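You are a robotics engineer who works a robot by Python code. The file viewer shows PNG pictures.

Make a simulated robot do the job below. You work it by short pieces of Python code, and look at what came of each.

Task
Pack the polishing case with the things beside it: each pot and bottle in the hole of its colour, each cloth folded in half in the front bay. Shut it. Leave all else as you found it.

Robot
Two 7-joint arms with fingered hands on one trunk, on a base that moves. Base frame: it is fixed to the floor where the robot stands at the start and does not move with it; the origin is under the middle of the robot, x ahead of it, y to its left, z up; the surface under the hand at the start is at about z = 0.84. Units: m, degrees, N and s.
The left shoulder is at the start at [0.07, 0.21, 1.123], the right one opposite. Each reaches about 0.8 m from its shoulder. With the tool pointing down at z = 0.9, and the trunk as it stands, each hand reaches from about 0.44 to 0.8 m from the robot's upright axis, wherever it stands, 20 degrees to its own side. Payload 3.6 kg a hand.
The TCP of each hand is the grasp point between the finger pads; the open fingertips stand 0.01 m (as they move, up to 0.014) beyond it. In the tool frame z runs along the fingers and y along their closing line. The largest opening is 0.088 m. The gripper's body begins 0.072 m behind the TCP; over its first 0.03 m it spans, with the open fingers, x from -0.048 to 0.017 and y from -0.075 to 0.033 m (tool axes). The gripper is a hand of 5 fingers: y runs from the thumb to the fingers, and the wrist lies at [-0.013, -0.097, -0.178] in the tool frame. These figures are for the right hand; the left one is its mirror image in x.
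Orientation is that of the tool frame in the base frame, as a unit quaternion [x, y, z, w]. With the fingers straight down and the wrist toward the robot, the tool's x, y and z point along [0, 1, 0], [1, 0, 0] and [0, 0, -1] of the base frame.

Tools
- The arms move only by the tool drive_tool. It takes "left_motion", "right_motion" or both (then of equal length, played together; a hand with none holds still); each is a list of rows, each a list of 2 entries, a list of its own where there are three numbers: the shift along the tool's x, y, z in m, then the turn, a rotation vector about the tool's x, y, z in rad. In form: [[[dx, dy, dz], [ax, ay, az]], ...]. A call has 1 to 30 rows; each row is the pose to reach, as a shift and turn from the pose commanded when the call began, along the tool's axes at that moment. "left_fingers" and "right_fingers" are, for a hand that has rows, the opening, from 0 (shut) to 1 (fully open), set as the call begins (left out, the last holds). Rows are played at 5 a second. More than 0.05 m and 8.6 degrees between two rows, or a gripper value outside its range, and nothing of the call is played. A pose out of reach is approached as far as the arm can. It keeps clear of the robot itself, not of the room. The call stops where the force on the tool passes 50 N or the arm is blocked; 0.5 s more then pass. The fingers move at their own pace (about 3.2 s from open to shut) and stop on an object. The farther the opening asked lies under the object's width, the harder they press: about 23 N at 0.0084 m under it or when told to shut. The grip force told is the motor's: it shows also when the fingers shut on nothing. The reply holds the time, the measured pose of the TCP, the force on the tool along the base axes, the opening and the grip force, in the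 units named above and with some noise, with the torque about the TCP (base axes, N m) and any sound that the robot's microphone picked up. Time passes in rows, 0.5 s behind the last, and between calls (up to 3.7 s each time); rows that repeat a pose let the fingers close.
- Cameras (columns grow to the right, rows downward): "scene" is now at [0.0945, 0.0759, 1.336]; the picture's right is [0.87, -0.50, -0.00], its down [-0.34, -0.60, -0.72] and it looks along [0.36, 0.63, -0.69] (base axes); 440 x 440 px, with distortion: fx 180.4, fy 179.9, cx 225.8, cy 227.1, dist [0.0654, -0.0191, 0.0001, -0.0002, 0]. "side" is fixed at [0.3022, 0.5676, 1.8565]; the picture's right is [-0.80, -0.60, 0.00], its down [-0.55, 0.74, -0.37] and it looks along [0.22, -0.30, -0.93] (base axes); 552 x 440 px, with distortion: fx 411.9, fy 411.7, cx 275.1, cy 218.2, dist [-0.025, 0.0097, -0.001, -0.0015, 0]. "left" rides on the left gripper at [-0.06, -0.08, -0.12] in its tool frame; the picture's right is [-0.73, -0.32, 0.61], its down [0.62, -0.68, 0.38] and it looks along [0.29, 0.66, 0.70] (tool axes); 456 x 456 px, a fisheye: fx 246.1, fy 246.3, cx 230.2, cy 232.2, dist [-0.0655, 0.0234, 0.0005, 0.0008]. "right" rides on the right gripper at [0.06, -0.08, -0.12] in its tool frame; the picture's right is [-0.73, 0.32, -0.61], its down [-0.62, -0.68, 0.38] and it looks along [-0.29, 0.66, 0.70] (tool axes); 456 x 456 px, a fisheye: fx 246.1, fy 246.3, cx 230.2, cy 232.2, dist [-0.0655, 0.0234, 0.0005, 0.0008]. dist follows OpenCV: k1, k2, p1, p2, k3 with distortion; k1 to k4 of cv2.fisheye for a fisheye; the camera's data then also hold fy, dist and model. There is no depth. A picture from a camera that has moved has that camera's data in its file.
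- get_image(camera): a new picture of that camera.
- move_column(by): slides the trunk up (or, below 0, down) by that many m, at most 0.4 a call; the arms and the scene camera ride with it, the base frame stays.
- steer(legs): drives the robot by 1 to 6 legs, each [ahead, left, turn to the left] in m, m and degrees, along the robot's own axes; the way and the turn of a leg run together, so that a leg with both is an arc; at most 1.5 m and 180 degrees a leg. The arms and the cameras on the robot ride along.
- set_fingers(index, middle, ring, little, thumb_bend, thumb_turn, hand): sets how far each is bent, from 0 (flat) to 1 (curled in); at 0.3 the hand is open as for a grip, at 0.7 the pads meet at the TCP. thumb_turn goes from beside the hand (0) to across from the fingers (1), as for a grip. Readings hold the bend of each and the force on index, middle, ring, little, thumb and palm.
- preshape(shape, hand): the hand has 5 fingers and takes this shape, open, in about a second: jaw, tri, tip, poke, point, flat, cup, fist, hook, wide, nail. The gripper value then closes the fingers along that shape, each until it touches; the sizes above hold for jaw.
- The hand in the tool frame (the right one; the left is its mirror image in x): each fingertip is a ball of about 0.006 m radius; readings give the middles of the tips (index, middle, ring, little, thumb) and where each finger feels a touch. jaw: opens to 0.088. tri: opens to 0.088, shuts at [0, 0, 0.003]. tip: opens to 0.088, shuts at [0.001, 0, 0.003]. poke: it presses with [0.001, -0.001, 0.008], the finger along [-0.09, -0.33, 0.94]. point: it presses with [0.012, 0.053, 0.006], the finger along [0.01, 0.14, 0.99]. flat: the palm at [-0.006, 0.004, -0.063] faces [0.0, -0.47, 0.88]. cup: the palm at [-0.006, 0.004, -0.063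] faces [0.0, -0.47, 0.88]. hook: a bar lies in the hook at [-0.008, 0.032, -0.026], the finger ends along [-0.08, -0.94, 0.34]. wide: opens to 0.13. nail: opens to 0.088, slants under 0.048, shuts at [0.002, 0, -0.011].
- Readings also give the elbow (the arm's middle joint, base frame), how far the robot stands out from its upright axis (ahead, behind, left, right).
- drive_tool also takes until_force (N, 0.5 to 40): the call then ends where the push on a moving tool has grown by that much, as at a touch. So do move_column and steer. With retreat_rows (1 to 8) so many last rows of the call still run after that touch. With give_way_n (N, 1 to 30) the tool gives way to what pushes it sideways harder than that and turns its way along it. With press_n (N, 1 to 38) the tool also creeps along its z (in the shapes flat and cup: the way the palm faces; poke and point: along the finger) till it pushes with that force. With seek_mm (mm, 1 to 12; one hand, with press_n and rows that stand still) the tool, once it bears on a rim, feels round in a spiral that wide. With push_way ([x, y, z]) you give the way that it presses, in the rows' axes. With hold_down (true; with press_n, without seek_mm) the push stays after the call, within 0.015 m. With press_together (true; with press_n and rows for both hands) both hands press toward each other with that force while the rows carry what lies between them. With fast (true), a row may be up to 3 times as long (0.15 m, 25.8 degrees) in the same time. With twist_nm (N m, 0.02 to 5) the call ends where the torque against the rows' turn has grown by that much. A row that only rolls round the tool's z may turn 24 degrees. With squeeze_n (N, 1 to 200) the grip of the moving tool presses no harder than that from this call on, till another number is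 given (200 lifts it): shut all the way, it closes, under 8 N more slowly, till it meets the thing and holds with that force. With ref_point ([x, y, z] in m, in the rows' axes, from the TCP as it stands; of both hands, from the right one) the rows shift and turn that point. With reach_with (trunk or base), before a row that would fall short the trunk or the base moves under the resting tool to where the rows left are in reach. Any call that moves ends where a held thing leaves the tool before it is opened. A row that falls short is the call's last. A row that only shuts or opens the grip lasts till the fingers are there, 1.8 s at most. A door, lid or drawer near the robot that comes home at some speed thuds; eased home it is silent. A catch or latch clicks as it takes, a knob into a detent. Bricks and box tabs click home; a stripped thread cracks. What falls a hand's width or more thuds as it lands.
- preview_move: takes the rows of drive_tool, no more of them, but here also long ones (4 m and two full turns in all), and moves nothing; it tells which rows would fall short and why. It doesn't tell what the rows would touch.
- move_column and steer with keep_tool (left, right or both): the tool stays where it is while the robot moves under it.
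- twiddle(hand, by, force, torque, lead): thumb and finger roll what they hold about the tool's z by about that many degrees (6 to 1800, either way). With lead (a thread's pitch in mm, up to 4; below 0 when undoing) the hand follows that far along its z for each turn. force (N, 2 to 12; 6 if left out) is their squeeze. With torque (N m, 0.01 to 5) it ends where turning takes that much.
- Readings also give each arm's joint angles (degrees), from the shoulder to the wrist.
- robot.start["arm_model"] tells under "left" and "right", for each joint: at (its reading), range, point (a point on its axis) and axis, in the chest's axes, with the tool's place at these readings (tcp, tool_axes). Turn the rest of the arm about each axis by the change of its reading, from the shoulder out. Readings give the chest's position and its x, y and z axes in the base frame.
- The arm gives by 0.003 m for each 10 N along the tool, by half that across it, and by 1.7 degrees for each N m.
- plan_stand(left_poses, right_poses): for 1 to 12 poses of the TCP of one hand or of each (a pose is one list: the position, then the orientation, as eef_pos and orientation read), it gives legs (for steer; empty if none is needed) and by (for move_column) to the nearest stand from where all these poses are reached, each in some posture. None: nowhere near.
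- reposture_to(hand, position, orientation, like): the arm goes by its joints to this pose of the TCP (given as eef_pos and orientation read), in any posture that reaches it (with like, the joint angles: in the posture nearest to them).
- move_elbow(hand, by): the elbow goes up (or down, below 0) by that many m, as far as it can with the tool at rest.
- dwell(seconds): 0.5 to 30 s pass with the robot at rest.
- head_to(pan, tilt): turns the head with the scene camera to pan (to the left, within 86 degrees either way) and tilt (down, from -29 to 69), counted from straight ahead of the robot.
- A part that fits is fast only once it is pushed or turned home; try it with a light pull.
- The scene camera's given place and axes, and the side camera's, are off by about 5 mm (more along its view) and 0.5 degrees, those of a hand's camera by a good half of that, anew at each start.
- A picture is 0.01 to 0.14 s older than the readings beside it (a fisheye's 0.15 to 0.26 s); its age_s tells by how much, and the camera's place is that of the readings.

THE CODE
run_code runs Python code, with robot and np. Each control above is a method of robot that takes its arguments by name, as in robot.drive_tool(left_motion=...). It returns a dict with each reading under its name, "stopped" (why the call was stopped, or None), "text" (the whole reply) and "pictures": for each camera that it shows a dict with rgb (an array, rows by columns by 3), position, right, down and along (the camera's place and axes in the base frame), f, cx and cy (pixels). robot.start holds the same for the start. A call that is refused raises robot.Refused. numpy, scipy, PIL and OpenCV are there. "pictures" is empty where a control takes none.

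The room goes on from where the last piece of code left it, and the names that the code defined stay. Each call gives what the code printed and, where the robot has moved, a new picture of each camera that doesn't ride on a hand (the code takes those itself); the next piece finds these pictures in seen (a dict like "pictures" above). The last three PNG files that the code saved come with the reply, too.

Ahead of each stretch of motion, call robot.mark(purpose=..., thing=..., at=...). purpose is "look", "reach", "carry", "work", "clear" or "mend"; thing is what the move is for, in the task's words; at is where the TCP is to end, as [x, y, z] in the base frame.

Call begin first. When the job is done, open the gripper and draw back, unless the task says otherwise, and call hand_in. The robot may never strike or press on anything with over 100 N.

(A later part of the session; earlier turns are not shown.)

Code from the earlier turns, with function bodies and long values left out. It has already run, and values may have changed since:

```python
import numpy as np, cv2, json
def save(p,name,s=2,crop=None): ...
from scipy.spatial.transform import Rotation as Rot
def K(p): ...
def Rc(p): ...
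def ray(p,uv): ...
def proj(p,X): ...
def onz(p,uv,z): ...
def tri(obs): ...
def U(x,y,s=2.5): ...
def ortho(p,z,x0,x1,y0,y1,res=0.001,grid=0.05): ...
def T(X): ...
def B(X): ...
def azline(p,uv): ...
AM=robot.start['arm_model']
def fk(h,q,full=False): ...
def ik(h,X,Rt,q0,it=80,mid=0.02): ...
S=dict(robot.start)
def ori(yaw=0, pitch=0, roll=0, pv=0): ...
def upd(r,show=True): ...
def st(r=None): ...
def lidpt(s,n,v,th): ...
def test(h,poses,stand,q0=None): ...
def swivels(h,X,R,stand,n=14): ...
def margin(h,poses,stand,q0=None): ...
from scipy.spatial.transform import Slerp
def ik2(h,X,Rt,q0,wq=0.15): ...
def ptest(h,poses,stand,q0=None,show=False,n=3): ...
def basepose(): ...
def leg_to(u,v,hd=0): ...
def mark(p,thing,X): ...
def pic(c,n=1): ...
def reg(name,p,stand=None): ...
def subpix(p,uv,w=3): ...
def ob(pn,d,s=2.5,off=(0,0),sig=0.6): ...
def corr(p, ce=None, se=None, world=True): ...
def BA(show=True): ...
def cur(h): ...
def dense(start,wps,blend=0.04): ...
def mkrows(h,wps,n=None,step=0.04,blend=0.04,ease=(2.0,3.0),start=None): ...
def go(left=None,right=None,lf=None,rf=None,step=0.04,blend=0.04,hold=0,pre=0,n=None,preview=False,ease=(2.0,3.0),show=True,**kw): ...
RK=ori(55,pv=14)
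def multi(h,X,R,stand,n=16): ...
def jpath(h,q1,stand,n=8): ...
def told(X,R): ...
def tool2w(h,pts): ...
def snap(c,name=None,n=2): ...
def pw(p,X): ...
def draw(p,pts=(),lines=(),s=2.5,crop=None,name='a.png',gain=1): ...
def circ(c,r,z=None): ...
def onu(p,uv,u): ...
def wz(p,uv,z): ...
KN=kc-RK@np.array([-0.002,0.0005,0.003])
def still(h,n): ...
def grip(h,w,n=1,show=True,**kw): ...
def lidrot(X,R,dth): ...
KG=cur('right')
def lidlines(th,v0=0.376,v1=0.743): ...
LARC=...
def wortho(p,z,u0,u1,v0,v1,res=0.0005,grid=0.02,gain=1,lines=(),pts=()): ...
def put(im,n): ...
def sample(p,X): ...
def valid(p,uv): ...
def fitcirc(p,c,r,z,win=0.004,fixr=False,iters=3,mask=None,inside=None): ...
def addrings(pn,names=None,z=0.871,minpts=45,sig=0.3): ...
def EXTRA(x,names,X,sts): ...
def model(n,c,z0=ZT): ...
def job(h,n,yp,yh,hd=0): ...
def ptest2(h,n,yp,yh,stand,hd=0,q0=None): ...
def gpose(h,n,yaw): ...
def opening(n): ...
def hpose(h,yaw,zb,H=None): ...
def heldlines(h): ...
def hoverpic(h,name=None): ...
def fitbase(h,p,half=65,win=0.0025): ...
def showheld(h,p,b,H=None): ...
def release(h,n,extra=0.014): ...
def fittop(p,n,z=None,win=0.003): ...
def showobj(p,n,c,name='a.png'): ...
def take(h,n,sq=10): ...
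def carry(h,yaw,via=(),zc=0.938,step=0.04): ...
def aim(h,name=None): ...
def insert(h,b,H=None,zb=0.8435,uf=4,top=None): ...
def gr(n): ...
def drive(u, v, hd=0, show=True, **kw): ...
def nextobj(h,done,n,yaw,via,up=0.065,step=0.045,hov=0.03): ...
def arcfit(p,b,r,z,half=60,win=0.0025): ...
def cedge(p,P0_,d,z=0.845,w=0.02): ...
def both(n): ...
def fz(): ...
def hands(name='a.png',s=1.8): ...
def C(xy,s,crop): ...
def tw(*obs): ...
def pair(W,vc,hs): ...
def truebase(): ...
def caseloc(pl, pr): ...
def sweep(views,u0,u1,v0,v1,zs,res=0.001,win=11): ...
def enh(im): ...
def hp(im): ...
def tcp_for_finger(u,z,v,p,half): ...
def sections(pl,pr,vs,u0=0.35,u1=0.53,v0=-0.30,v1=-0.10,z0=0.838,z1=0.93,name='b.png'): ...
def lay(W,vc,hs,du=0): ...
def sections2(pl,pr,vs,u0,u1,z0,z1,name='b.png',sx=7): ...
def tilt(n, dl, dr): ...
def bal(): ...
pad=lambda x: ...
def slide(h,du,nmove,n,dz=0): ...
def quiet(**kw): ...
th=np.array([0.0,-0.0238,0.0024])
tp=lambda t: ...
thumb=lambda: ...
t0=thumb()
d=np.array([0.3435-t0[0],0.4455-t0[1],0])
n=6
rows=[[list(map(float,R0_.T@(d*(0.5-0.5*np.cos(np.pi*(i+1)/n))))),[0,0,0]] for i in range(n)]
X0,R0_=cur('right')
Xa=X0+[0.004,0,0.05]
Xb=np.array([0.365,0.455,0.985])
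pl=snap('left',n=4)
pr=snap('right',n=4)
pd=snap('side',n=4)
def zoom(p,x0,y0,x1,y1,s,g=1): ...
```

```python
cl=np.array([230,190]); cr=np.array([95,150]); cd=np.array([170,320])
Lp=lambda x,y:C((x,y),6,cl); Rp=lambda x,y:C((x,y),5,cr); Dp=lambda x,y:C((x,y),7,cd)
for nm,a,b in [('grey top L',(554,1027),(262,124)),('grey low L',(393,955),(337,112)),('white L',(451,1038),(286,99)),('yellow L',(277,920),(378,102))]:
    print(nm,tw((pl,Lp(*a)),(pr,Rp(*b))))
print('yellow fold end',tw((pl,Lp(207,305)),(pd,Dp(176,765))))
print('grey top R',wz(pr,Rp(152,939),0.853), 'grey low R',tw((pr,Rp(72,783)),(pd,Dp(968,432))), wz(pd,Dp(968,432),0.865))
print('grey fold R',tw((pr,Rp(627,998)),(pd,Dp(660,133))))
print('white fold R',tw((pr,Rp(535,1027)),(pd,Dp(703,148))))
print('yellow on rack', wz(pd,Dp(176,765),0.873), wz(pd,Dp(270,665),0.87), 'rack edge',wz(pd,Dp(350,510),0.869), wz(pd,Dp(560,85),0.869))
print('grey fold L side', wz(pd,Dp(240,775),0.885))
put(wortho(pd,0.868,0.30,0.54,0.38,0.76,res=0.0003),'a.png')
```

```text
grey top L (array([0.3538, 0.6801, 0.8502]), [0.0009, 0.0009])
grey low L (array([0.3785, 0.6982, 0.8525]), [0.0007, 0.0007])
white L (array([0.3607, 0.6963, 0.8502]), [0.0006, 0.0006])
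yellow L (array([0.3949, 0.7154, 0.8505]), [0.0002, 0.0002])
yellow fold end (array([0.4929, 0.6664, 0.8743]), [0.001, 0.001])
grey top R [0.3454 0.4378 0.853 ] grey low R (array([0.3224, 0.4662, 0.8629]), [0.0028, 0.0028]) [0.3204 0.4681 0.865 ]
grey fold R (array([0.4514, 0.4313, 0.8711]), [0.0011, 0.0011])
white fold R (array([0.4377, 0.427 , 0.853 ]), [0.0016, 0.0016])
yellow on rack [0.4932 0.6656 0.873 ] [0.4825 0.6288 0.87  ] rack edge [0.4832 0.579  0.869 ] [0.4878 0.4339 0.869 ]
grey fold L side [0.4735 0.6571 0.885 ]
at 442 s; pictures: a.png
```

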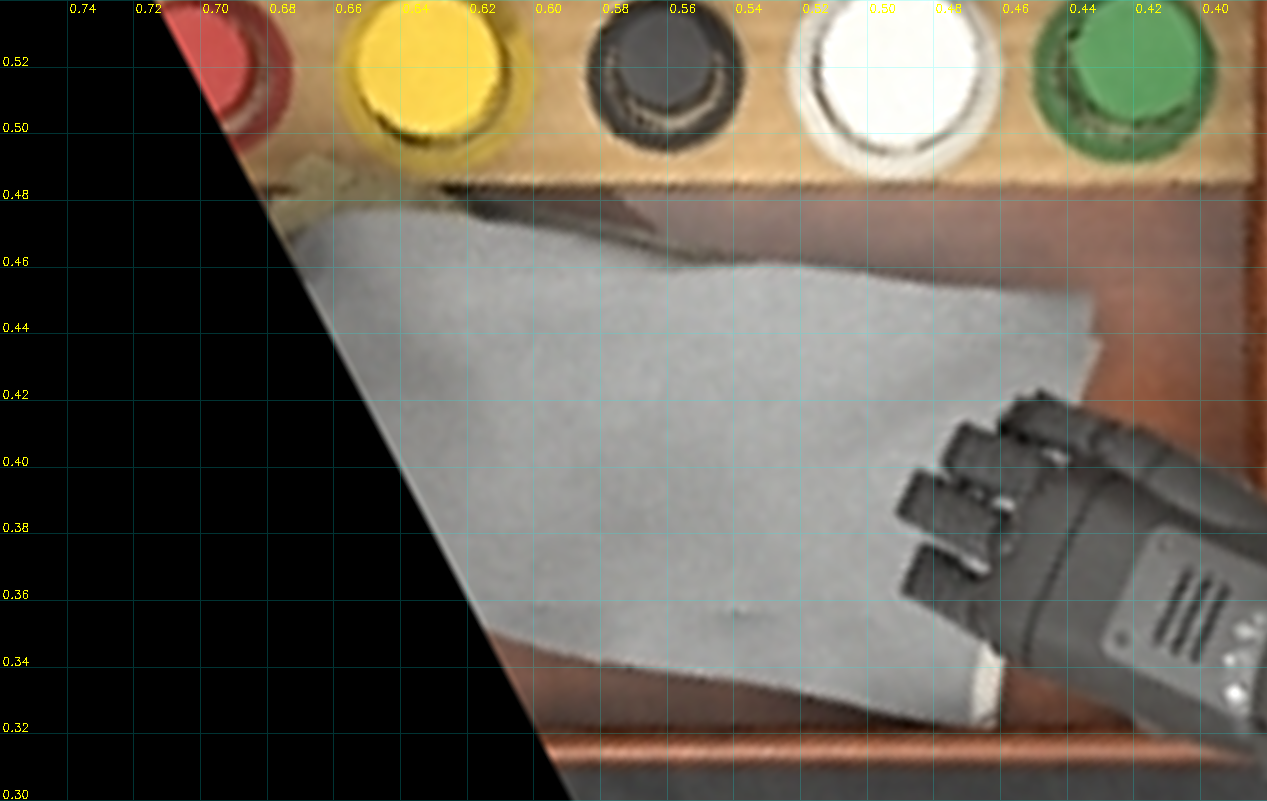

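```python
RC=ori(88,20)
tp=lambda t:np.array(t)-RC@th
PIN=np.array([0.340,0.497,0.874]); LP=np.array([0.396,0.647,0.893]); RL=ori(0,0,0)
print(S['left_fingertips'],S['right_fingertips'])
wr=[(tp(PIN+[0.004,-0.005,0.045]),RC),(tp(PIN),RC)]; wl=[(LP+[0,0.003,0.025],RL),(LP,RL)]
print(quiet(left=wl,right=wr,step=0.025,blend=0.02))
print(quiet(left=wl+[(LP+[0,0,-0.03],RL),(LP+[-0.012,0.03,-0.03],RL)],right=wr+[(tp(PIN+[0,0,-0.02]),RC)],step=0.025,blend=0.002))
```

```text
[[-0.0045, 0.0255, 0.0036], [0.0085, 0.0246, 0.0045], [0.023, 0.0253, 0.0001], [0.0347, 0.0268, -0.01], [-0.0004, -0.025, 0.002]] [[0.0048, 0.0232, 0.0031], [-0.0099, 0.0239, 0.0041], [-0.0232, 0.0232, 0.0002], [-0.0358, 0.0268, -0.0108], [0.0011, -0.0243, 0.0033]]
every row is in reach
every row is in reach
at 442 s; pictures: scene, side
```

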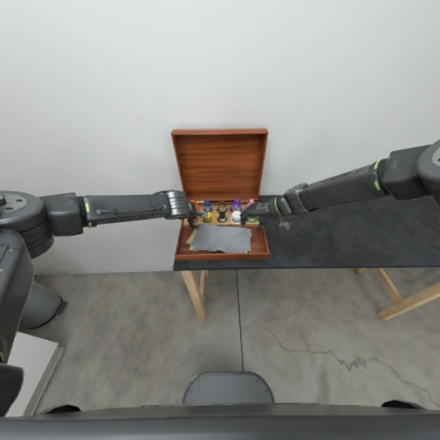

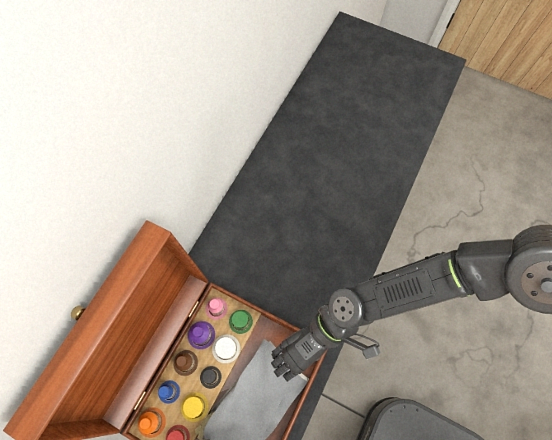

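```python
mark('reach','grey cloth',LP)
r=go(left=wl,right=wr,lf=0.16,step=0.025,blend=0.02,until_force=6)
print(thumb(),S['left_fingertips'])
pl,pr=hands('a.png')
lt=[cur('left')[0]+cur('left')[1]@np.array(t) for t in S['left_fingertips']]
put(np.hstack([wortho(pl,0.858,0.30,0.52,0.50,0.76,res=0.0003,pts=lt),wortho(pr,0.858,0.30,0.52,0.40,0.66,res=0.0003,pts=[thumb()])]),'b.png')
```

```text
t 447.3 stopped: None
  left [0.396  0.6469 0.8934] z [-0. -0. -1.] y [ 1.  0. -0.] F [ 0.6  0.6 -0.4] w 0.0126 g 0.0 q [  80   26 -112   82   42  -50   84]
  right [0.3411 0.5179 0.8845] z [ 0.01  0.34 -0.94] y [0.04 0.94 0.34] F [ 1.2 -0.4  1.6] w 0.0351 g 0.0 q [  84   16 -138   58 -158  -42 -122]
  >> left joints allow a turn about the tool's z of: [30.0, -80.0] | right joints allow a turn about the tool's z of: [200.0, -30.0]
[0.3391 0.4962 0.8731] [[-0.0055, 0.0127, 0.0042], [0.0089, 0.0125, 0.0041], [0.0234, 0.0143, -0.0001], [0.0355, 0.0148, -0.01], [-0.0001, -0.0128, 0.002]]
at 447 s; pictures: scene, side, a.png, b.png
```

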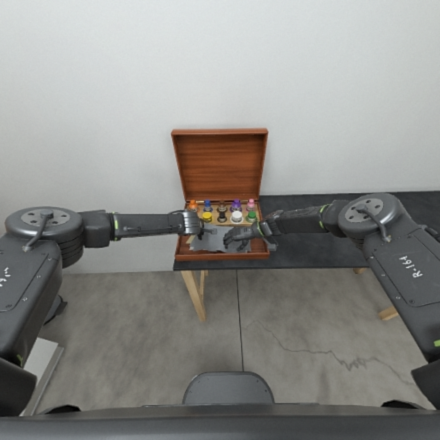

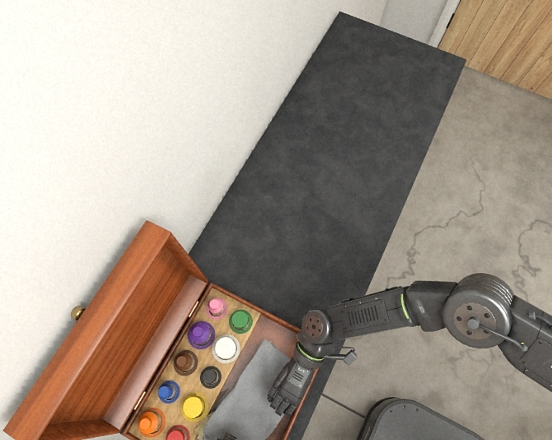

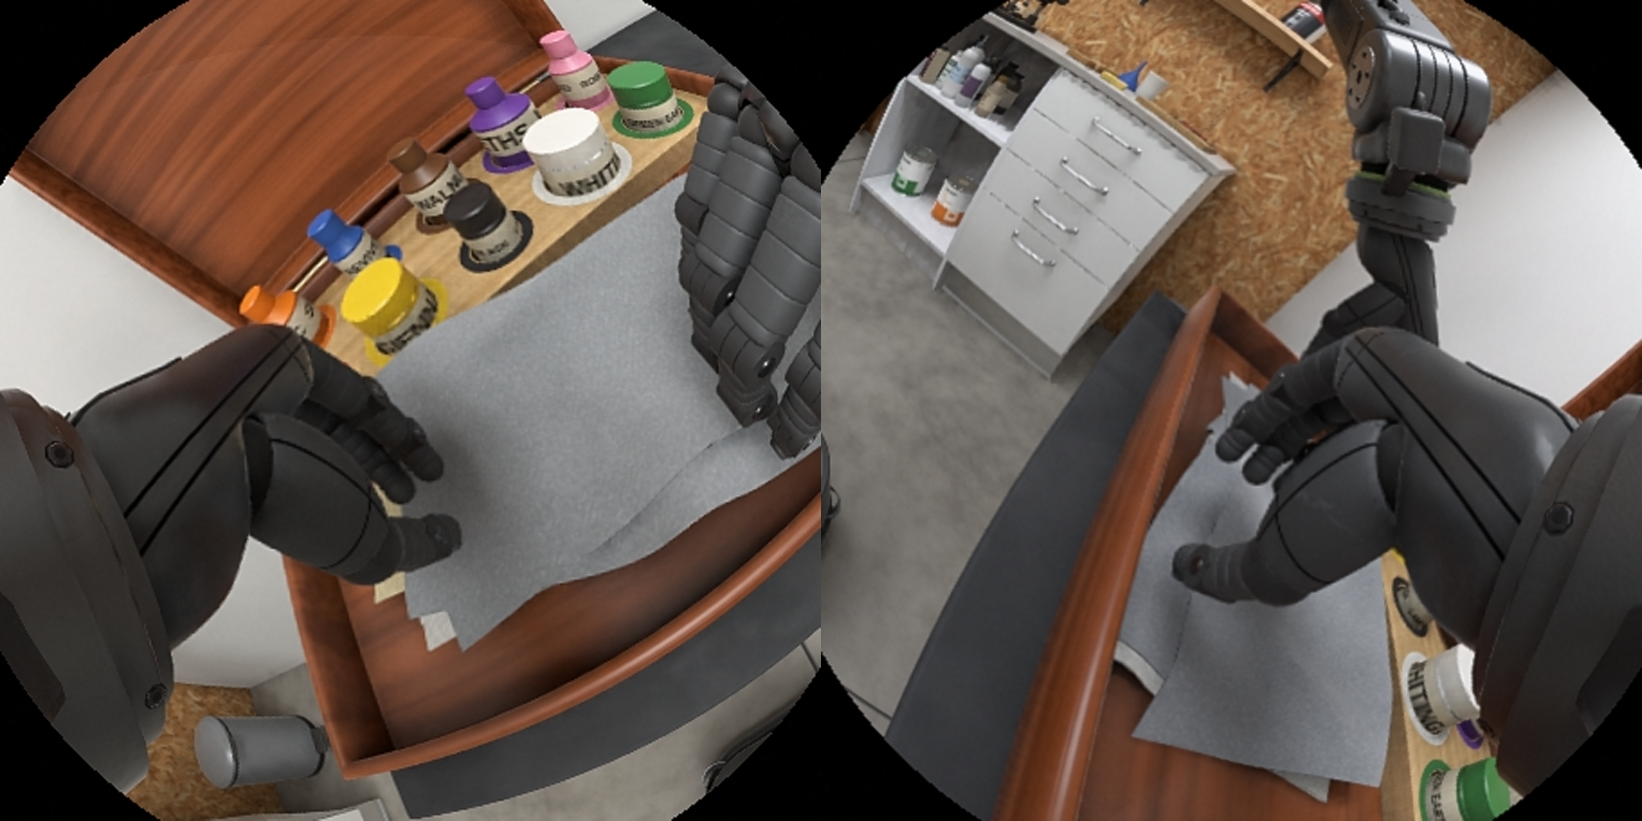

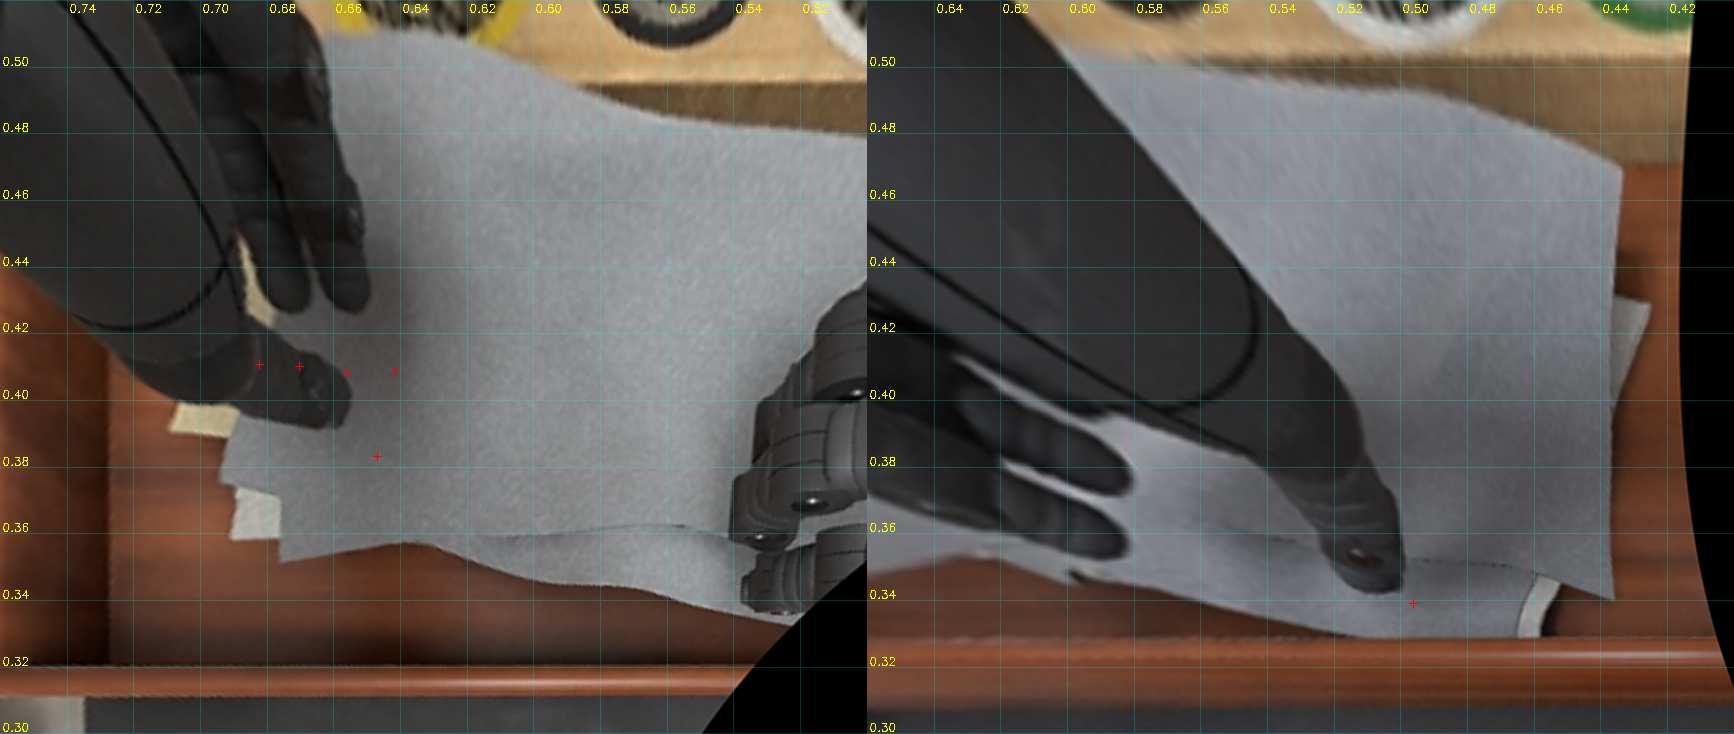

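```python
X,R=cur('right'); dn=R.T@np.array([0,0,-1.])
mark('work','grey cloth',X+[0,0,-0.014])
rows=[[list(map(float,dn*d)),[0,0,0]] for d in (0.004,0.008,0.010,0.011,0.011,0.011)]
r=upd(robot.drive_tool(right_motion=rows,press_n=6,push_way=[float(a) for a in dn],hold_down=True)); print(thumb())
X,R=cur('left')
mark('reach','grey cloth',X+[0,0,-0.026])
rows=[[[0,0,d],[0,0,0]] for d in (0.005,0.010,0.015,0.019,0.022,0.024,0.026,0.028,0.030)]
r=upd(robot.drive_tool(left_motion=rows,until_force=3))
print(S['left_finger forces'],S['left_fingertips'])
pl,pr=hands('a.png')
```

```text
t 449.0 stopped: None
  left [0.396  0.6471 0.893 ] z [-0.  0. -1.] y [ 1.  0. -0.] F [ 0.4  0.7 -0.4] w 0.0126 g 0.1 q [  80   26 -112   82   42  -50   83]
  right [0.3411 0.5181 0.8743] z [ 0.01  0.34 -0.94] y [0.04 0.94 0.34] F [ 1.1 -0.3  1.3] w 0.0351 g 0.1 q [  82   15 -137   56 -158  -43 -122]
  >> right joints allow a turn about the tool's z of: [160.0, -30.0]
[0.3391 0.4965 0.8629]
t 451.3 stopped: None
  left [0.3959 0.6473 0.8633] z [-0.  0. -1.] y [ 1.  0. -0.] F [0.3 0.5 0. ] w 0.0126 g 0.1 q [  76   24 -112   77   39  -47   84]
  right [0.3406 0.5174 0.8684] z [ 0.01  0.34 -0.94] y [0.04 0.94 0.34] F [ 1.2 -1.1  5.1] w 0.0345 g 0.0 q [  81   15 -137   54 -158  -44 -122]
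  >> left joints allow a turn about the tool's z of: [30.0, -80.0]
[0.0, 0.0, 0.0, 0.1, 0.0, 0.0] [[-0.0055, 0.0127, 0.0042], [0.0089, 0.0125, 0.0041], [0.0234, 0.0143, -0.0001], [0.0355, 0.0148, -0.01], [-0.0001, -0.0128, 0.002]]
at 451 s; pictures: scene, side, a.png
```

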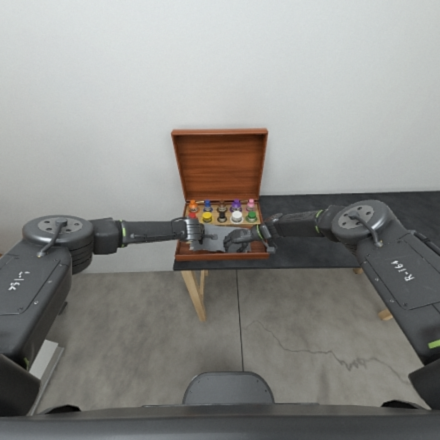

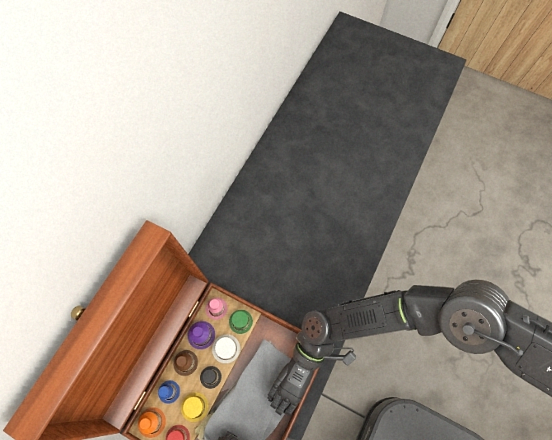

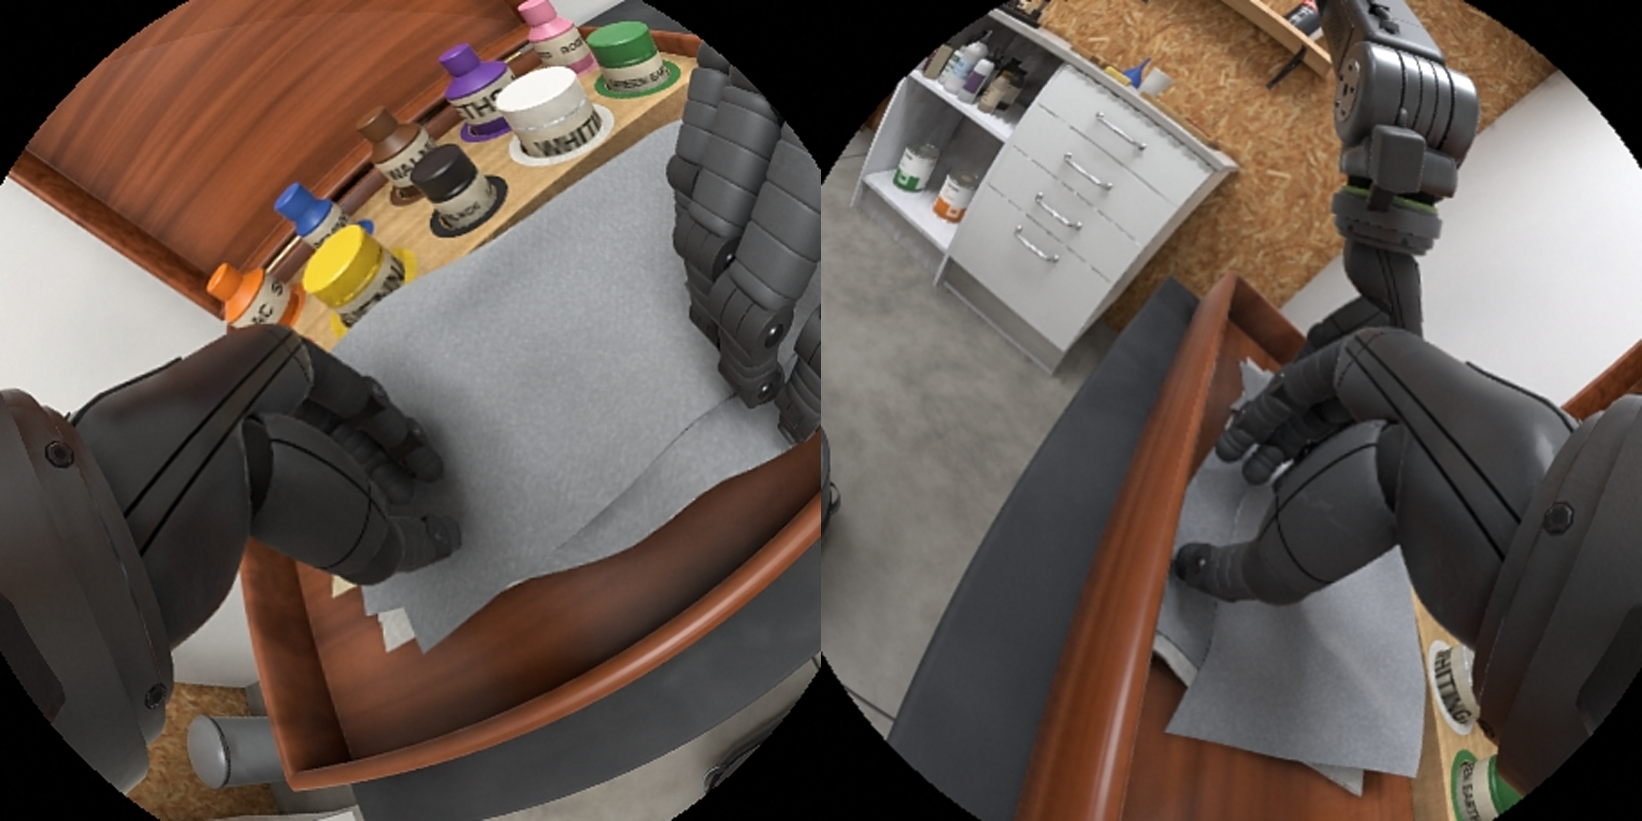

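```python
X,R=cur('left'); d=np.array([-0.008,0.018,0]); n=7
mark('work','grey cloth',X+d)
rows=[[[0,0,0.0007],[0,0,0]]]*2+[[list(map(float,R.T@(d*(0.5-0.5*np.cos(np.pi*(i+1)/n)))+[0,0,0.0007])),[0,0,0]] for i in range(n)]
r=upd(robot.drive_tool(left_motion=rows,press_n=2.5))
pl=snap('left',n=3); pr=snap('right',n=3)
put(np.hstack([wortho(pl,0.853,0.30,0.52,0.50,0.76,res=0.0003),wortho(pr,0.855,0.30,0.52,0.40,0.66,res=0.0003)]),'b.png')
```

```text
t 454.1 stopped: None
  left [0.3877 0.6655 0.8606] z [ 0.  0. -1.] y [1. 0. 0.] F [ 1.3 -0.5  1.8] w 0.0111 g 0.6 q [  76   28 -112   80   37  -47   85]
  right [0.3409 0.5182 0.8683] z [ 0.01  0.34 -0.94] y [0.04 0.94 0.34] F [ 0.9 -0.1  6.2] w 0.0351 g 0.1 q [  81   15 -137   54 -158  -44 -122]
  >> left joints allow a turn about the tool's z of: [30.0, -90.0]
at 454 s; pictures: scene, side, b.png
```

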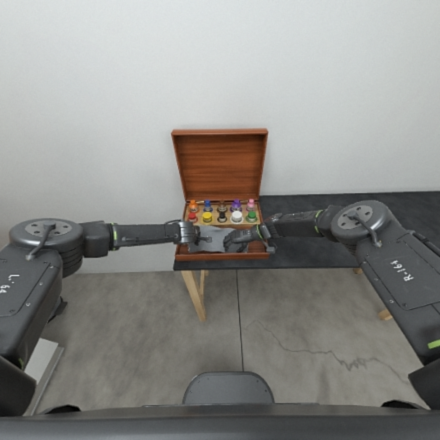

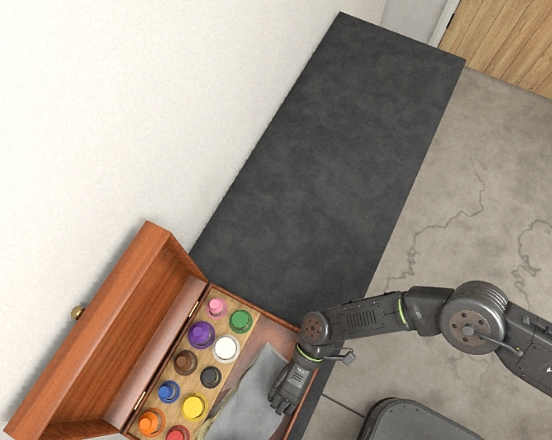

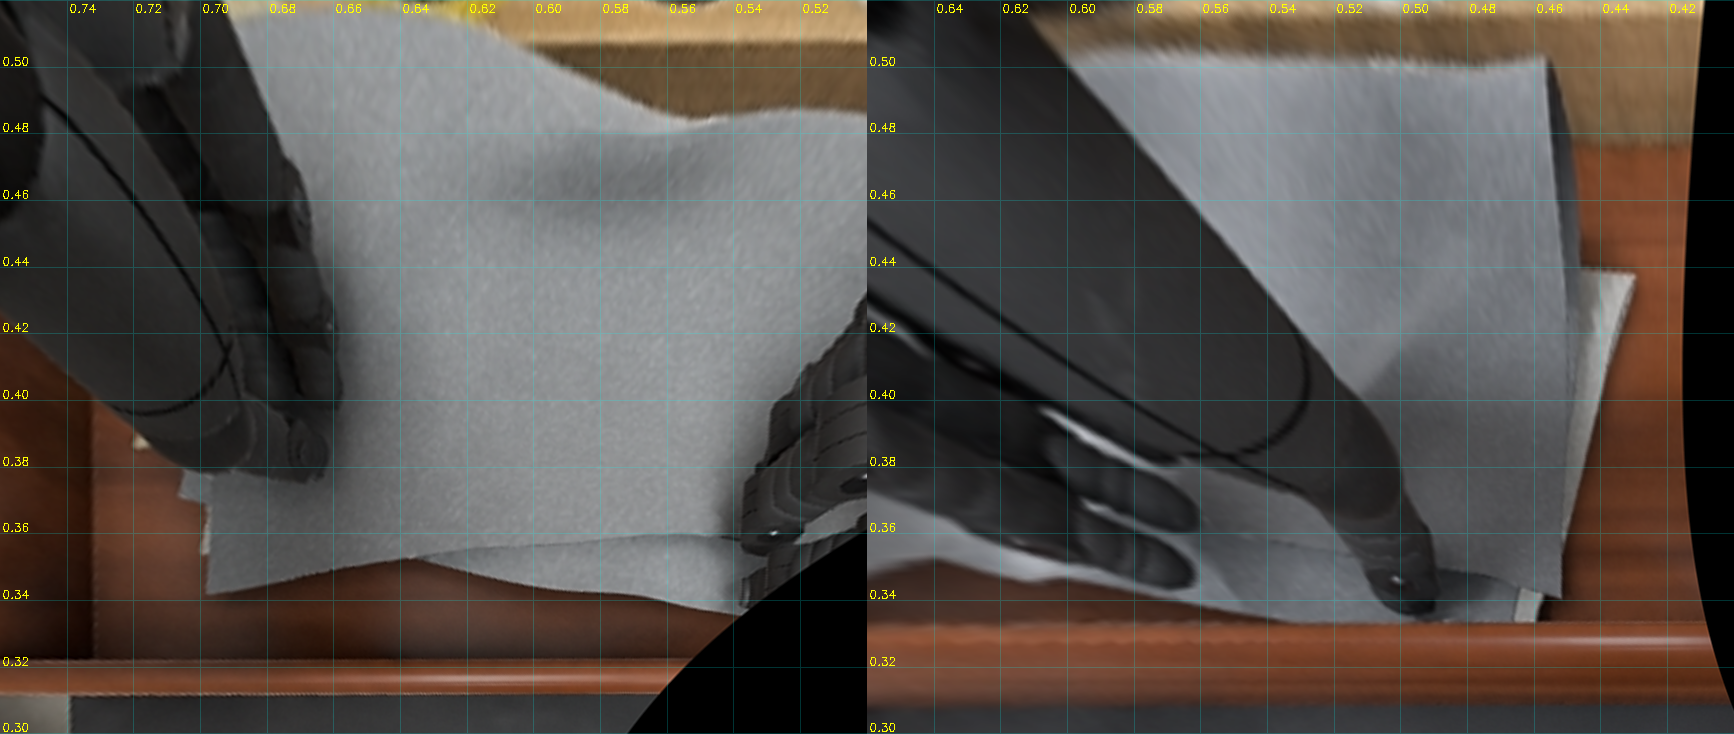

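```python
X,R=cur('left'); d=np.array([0.014,0.009,0]); n=6
mark('work','grey cloth',X+d)
rows=[[list(map(float,R.T@(d*(0.5-0.5*np.cos(np.pi*(i+1)/n))))),[0,0,0]] for i in range(n)]
r=upd(robot.drive_tool(left_motion=rows,press_n=2.2))
pl=snap('left',n=3); pr=snap('right',n=3); pd=snap('side',n=3)
put(np.hstack([wortho(pl,0.853,0.30,0.52,0.50,0.76,res=0.0003),wortho(pr,0.855,0.30,0.52,0.40,0.66,res=0.0003)]),'b.png')
put(wortho(pd,0.868,0.30,0.54,0.38,0.76,res=0.0004),'a.png')
```

```text
t 455.8 stopped: None
  left [0.4011 0.674  0.8609] z [-0.  0. -1.] y [ 1.  0. -0.] F [-0.1 -0.5  1.6] w 0.0108 g 0.7 q [  76   27 -112   76   40  -45   81]
  right [0.341  0.5183 0.8683] z [ 0.01  0.34 -0.94] y [0.04 0.94 0.34] F [ 0.8 -0.6  7.1] w 0.0351 g 0.0 q [  80   15 -137   54 -159  -44 -122]
  >> left joints allow a turn about the tool's z of: [30.0, -80.0]
at 456 s; pictures: scene, side, b.png, a.png
```

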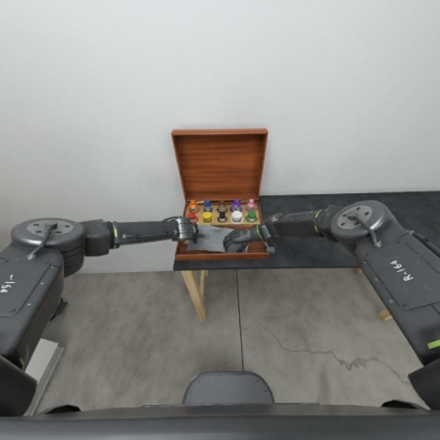

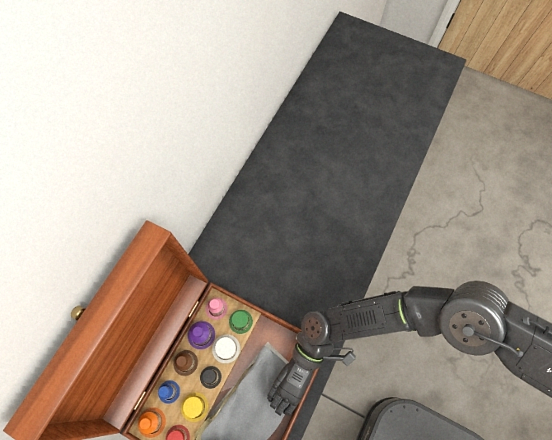

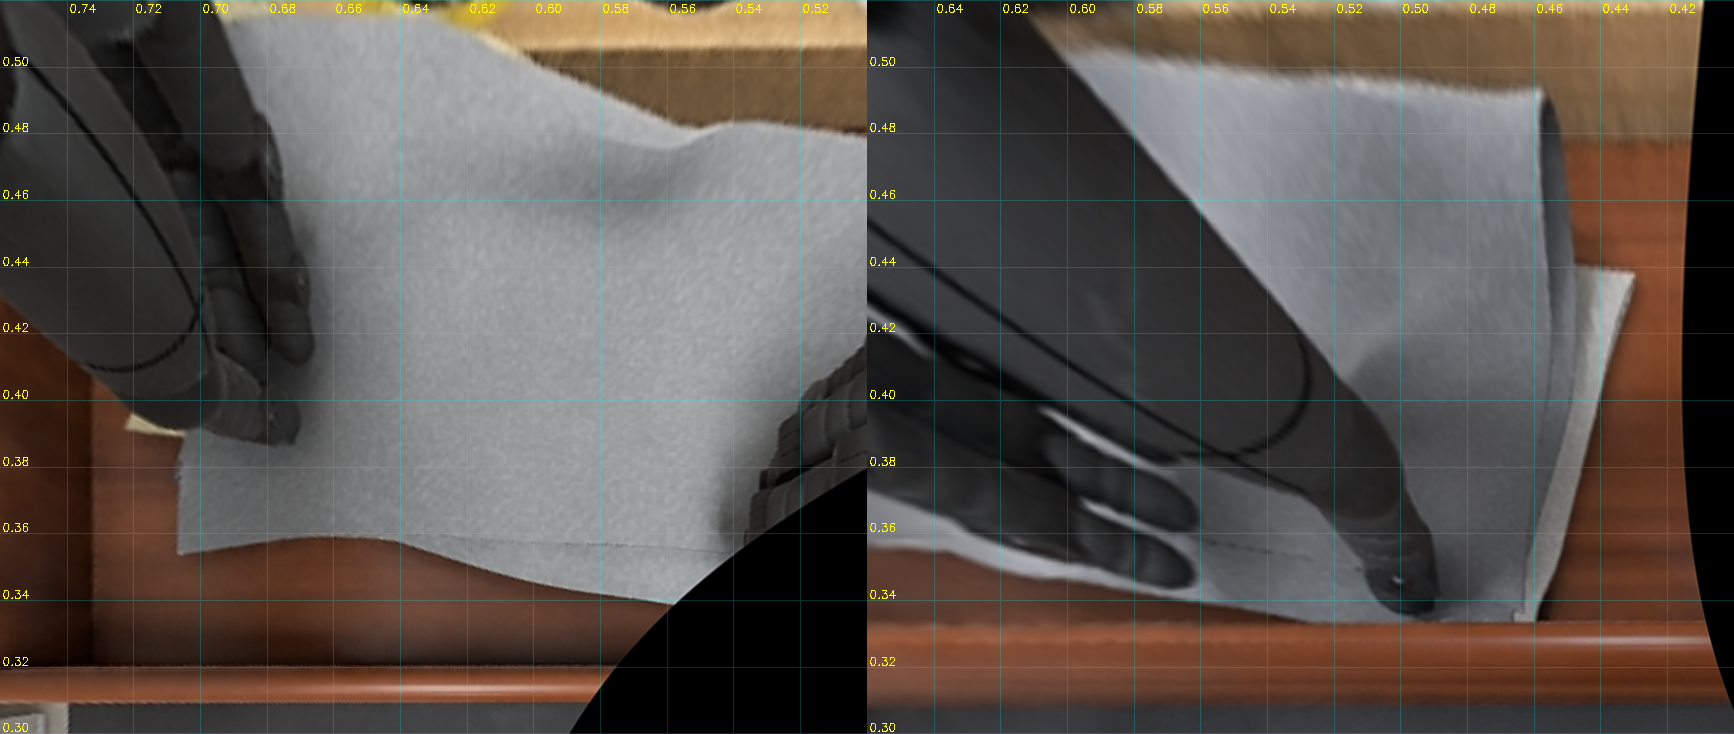

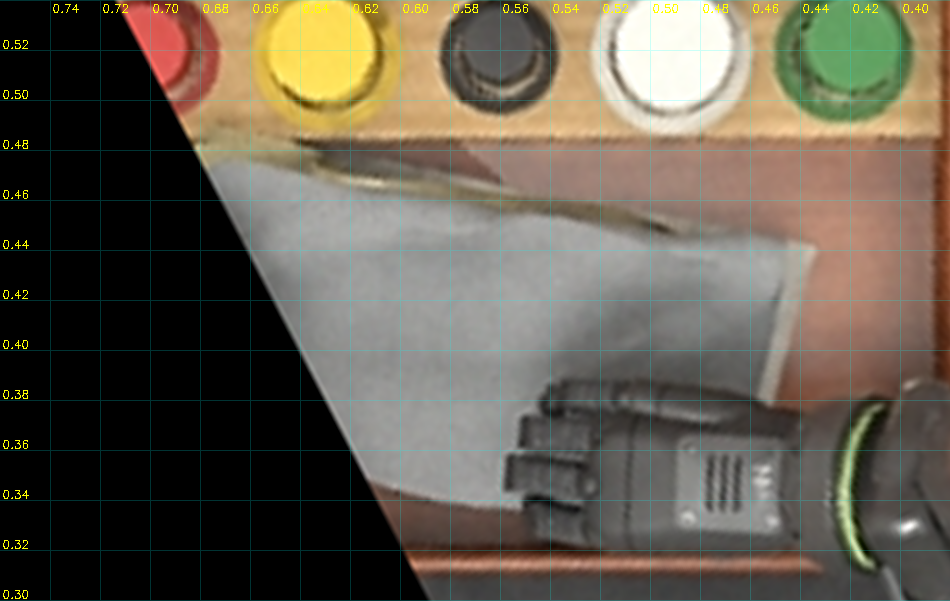

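```python
X,R=cur('left'); d=np.array([-0.021,0.001,0]); n=7
mark('work','cloths',X+d)
rows=[[list(map(float,R.T@(d*(0.5-0.5*np.cos(np.pi*(i+1)/n)))+[0,0,0.0004])),[0,0,0]] for i in range(n)]
r=upd(robot.drive_tool(left_motion=rows,press_n=3.0))
pl=snap('left',n=3); pr=snap('right',n=3); pd=snap('side',n=3)
put(np.hstack([wortho(pl,0.853,0.30,0.52,0.50,0.76,res=0.0003),wortho(pr,0.855,0.30,0.52,0.40,0.66,res=0.0003)]),'b.png')
put(wortho(pd,0.868,0.30,0.54,0.38,0.76,res=0.0004),'a.png')
```

```text
t 457.7 stopped: None
  left [0.3807 0.6753 0.8608] z [ 0.  0. -1.] y [1. 0. 0.] F [1.8 0.1 2.4] w 0.0111 g 0.6 q [  75   30 -111   82   36  -48   85]
  right [0.3412 0.5184 0.8686] z [ 0.01  0.34 -0.94] y [0.04 0.94 0.34] F [ 0.6 -0.6  6.9] w 0.0348 g 0.0 q [  81   15 -137   54 -159  -44 -122]
  >> left joints allow a turn about the tool's z of: [30.0, -90.0]
at 458 s; pictures: scene, side, b.png, a.png
```

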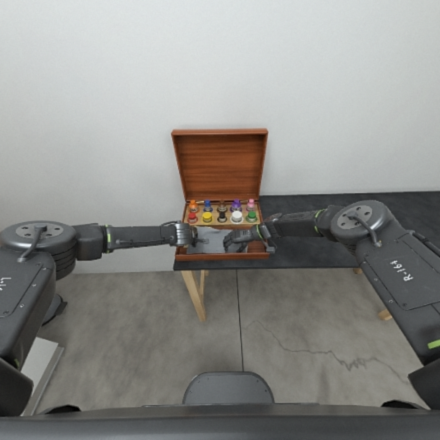

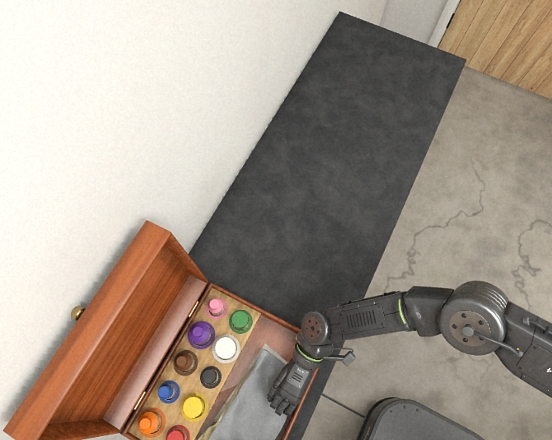

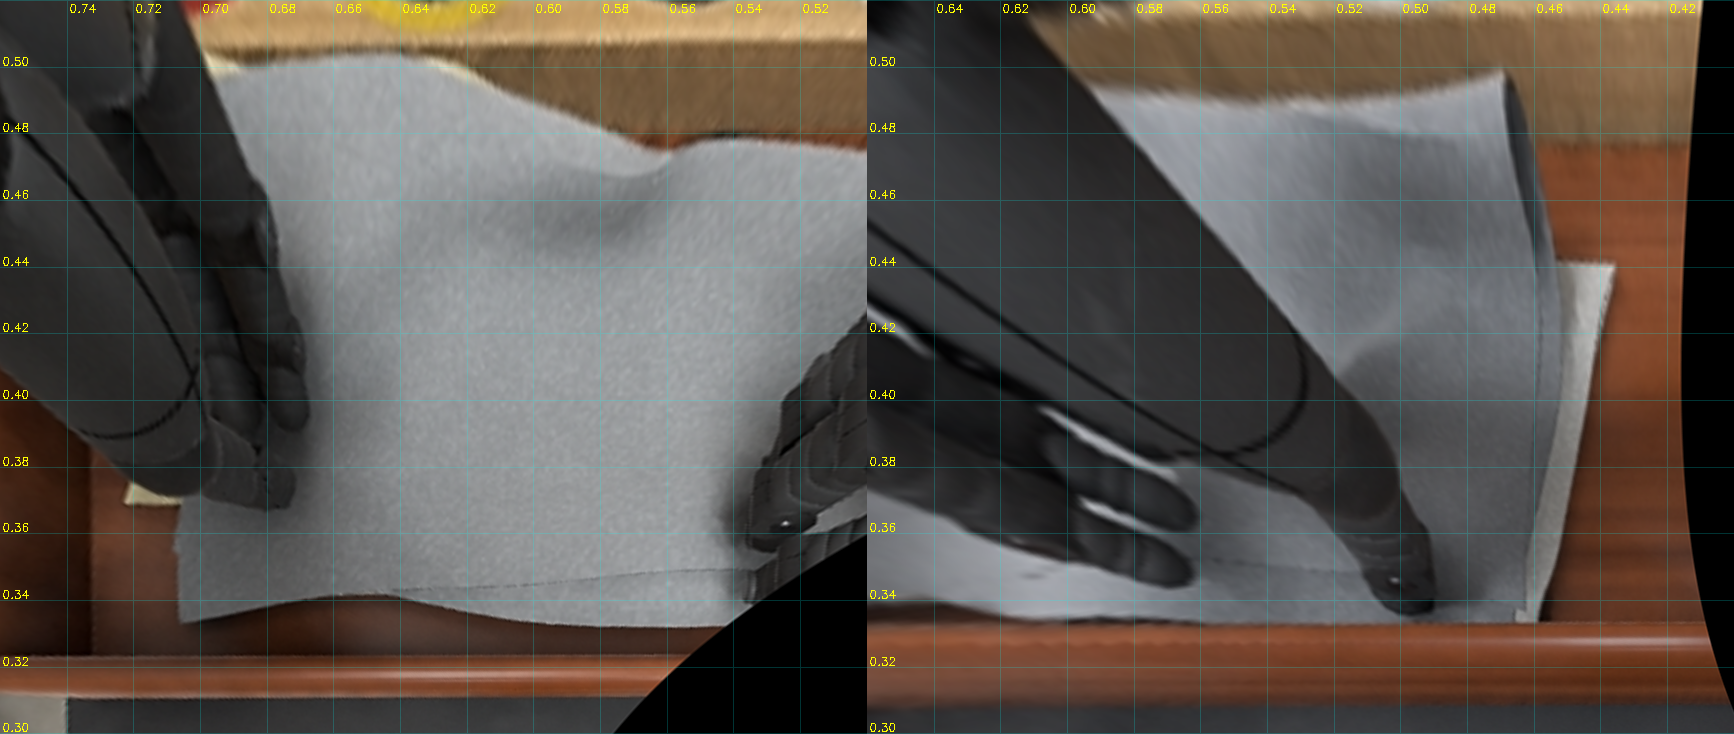

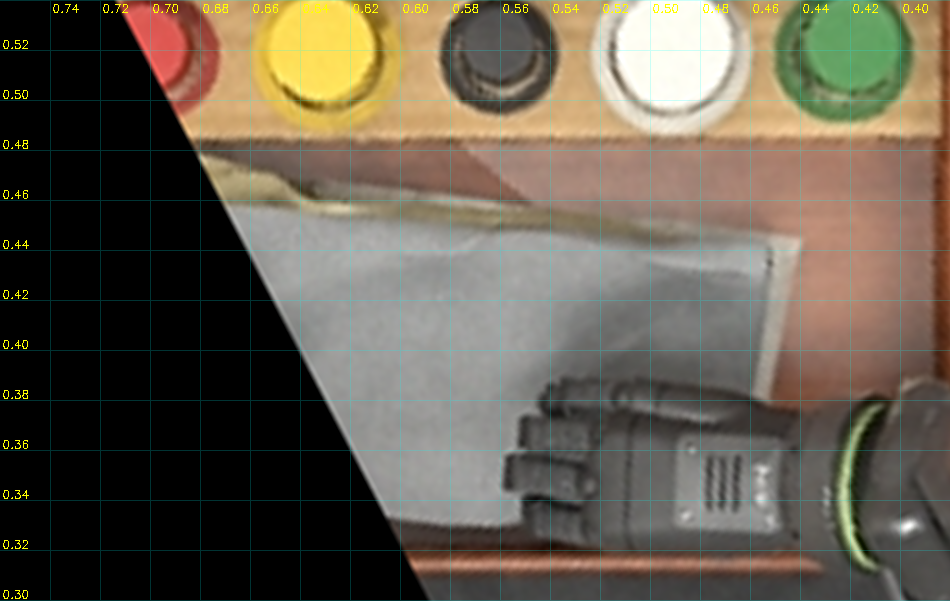

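```python
x,R=fk('left',np.array(S['left_joint angles'])); print(cur('left')[0]-x, truebase())
print(np.array(AM['left']['range']))
print([np.degrees(np.arcsin(R[0,2])).round(0) for _,R in LARC])
```

```text
[-0.2106  0.5432  1.2678] [-0.2137  0.5407 -0.2306]
[[ -66.  170.]
 [ -23.  147.]
 [-147.  147.]
 [   2.  144.]
 [-164.  164.]
 [ -81.   81.]
 [-172.  172.]]
[np.float64(58.0), np.float64(49.0), np.float64(40.0), np.float64(31.0), np.float64(22.0), np.float64(15.0), np.float64(9.0)]
at 458 s; pictures: none, as the robot has not moved
```

```python
TOP=(np.array([0.674,0.705,1.167]),ori(0,10)); ABV=(np.array([0.664,0.705,1.245]),ori(0,14))
ARC=[TOP]+LARC[-2::-1]
OUT=[(lidpt(0.297,0.025,0.805,30),LARC[0][1])]
q0L=np.array(S['left_joint angles']); q0R=np.array(S['right_joint angles'])
def liftq(h,poses,stand):
    q=np.array(S[h+'_joint angles']); x,R=fk(h,q); x=x+stand
    for X,Rt in poses:
        sl=Slerp([0,1],Rot.from_matrix([R,Rt]))
        for s in np.linspace(0,1,4)[1:]: q,e,a,m=ik2(h,x+(np.array(X)-x)*s-stand,sl(s).as_matrix(),q)
        x,R=np.array(X),Rt
    return q
KP=[lidrot(*KG,a) for a in (30,15,0)]
for su in(-0.10,-0.06,-0.02):
  for sv in(0.30,0.40,0.50,0.58):
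    for sz in(1.27,1.36):
        stand=np.array([su,sv,sz])
        print(stand,ptest('left',[ABV]+ARC+OUT,stand,n=2),ptest('right',KP,stand,n=3))
```

```text
[-0.1   0.3   1.27] [-6, -13, 35, 42, 43, 30, 25, 25, 0] [-35, 4, 9]
[-0.1   0.3   1.36] [21, -12, 45, 51, 46, 37, 31, 20, -4] [-39, 4, 5]
[-0.1   0.4   1.27] [27, 28, 37, 38, 33, 19, 14, 16, 24] [-10, 9, 12]
[-0.1   0.4   1.36] [38, 30, 44, 43, 36, 26, 25, 21, 20] [-14, 18, 0]
[-0.1   0.5   1.27] [26, 32, 34, 32, 25, 15, 10, 12, 16] [-16, 9, 6]
[-0.1   0.5   1.36] [32, 38, 37, 33, 25, 18, 17, 22, 31] [-13, 21, -4]
[-0.1   0.58  1.27] [24, 30, 32, 28, 18, 3, 4, 13, 12] [-31, 23, 8]
[-0.1   0.58  1.36] [29, 34, 35, 28, 16, 5, 12, 22, 27] [-21, 25, 1]
[-0.06  0.3   1.27] [28, 33, 39, 43, 34, 22, 19, 22, 0] [-30, 5, 8]
[-0.06  0.3   1.36] [38, 40, 47, 52, 37, 29, 27, 16, -3] [-33, 7, 4]
[-0.06  0.4   1.27] [26, 34, 36, 35, 24, 11, 7, 10, 21] [0, 8, 10]
[-0.06  0.4   1.36] [37, 42, 42, 40, 27, 19, 19, 19, 20] [-7, 20, 0]
[-0.06  0.5   1.27] [20, 30, 32, 28, 20, 7, 2, 6, 10] [-11, 17, 2]
[-0.06  0.5   1.36] [28, 36, 34, 29, 20, 13, 14, 20, 26] [-10, 24, -10]
[-0.06  0.58  1.27] [16, 27, 29, 24, 14, 0, 4, 8, 6] [-32, 20, 2]
[-0.06  0.58  1.36] [26, 33, 31, 24, 10, 4, 16, 23, 22] [-20, 25, -3]
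[-0.02  0.3   1.27] [26, 33, 37, 41, 26, 16, 13, 17, -3] [-27, 8, 6]
[-0.02  0.3   1.36] [38, 43, 47, 45, 29, 23, 24, 9, -3] [-30, 9, 3]
[-0.02  0.4   1.27] [24, 33, 34, 33, 15, 4, 1, 5, 17] [2, 17, 9]
[-0.02  0.4   1.36] [32, 39, 38, 34, 19, 12, 13, 14, 17] [0, 20, 0]
[-0.02  0.5   1.27] [18, 28, 29, 25, 11, -7, -21, 0, 5] [0, 18, 0]
[-0.02  0.5   1.36] [29, 35, 31, 25, 15, 7, 9, 18, 22] [-4, 18, -17]
[-0.02  0.58  1.27] [20, 29, 27, 21, 9, -11, -11, 3, 1] [-33, 11, 0]
[-0.02  0.58  1.36] [23, 31, 27, 19, 4, 4, 10, 19, 18] [11, 19, -10]
at 458 s; pictures: none, as the robot has not moved
```

```python
print(RK.round(3), (KG[0]-KN).round(4))
def rposes(yaw,pv=14,a0=30):
    G=(KG[0],ori(yaw,pv=pv)); P=[lidrot(*G,a) for a in (a0,a0*2/3,a0/3,0)]
    pre=(P[0][0]-P[0][1][:,2]*0.06,P[0][1])
    return [pre]+P+[(G[0]-G[1][:,2]*0.07,G[1])]
def ptest3(h,poses,stand,qs):
    # starts from posture qs, slides to the first pose in many steps
    return ptest(h,poses,stand,q0=qs,n=4)
for stand in ([-0.08,0.36,1.28],[-0.08,0.42,1.28],[-0.08,0.42,1.33],[-0.05,0.36,1.28],[-0.05,0.42,1.33]):
    stand=np.array(stand)
    print(stand,'L',ptest('left',[ABV]+ARC+OUT,stand,n=3))
    for yaw in(40,55,70,85):
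        P=rposes(yaw); mid=(np.array([0.33,0.42,1.10]),ori(yaw,pv=5))
        print('   ',yaw,ptest('right',[mid]+P,stand,n=4))
```

```text
[[-0.795  0.557  0.242]
 [ 0.574  0.819  0.   ]
 [-0.198  0.139 -0.97 ]] [-0.0005  0.0003 -0.0006]
[-0.08  0.36  1.28] L [29, 35, 40, 41, 32, 19, 15, 18, 14]
    40 [19, 14, 15, 17, 16, 11, 11]
    55 [21, 7, 12, 20, 20, 13, 16]
    70 [25, -18, -13, 6, 21, 19, 21]
    85 [4, 0, 1, 2, 1, 18, 20]
[-0.08  0.42  1.28] L [29, 36, 37, 36, 27, 14, 10, 13, 21]
    40 [12, 25, 26, 27, 25, 9, 17]
    55 [15, 9, 13, 30, 30, 8, 18]
    70 [19, -16, -11, 7, 31, 16, 24]
    85 [0, 1, 1, 2, 5, 27, 29]
[-0.08  0.42  1.33] L [34, 39, 40, 38, 29, 18, 16, 21, 27]
    40 [13, 25, 26, 27, 20, 4, 12]
    55 [16, 9, 13, 30, 24, 1, 10]
    70 [20, -17, -13, 7, 30, 10, 16]
    85 [0, 0, 0, 1, 5, 23, 29]
[-0.05  0.36  1.28] L [28, 36, 38, 39, 25, 14, 10, 14, 13]
    40 [14, 16, 17, 17, 14, 9, 8]
    55 [16, 15, 19, 21, 19, 11, 14]
    70 [19, -7, -3, 15, 22, 16, 19]
    85 [6, 2, 2, 2, 1, 20, 20]
[-0.05  0.42  1.33] L [30, 38, 38, 36, 22, 12, 11, 18, 22]
    40 [8, 27, 27, 27, 19, 4, 12]
    55 [10, 16, 21, 30, 20, 0, 9]
    70 [14, -7, -4, 18, 31, 6, 13]
    85 [6, -37, -33, -12, 22, 19, 25]
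at 458 s; pictures: none, as the robot has not moved
```

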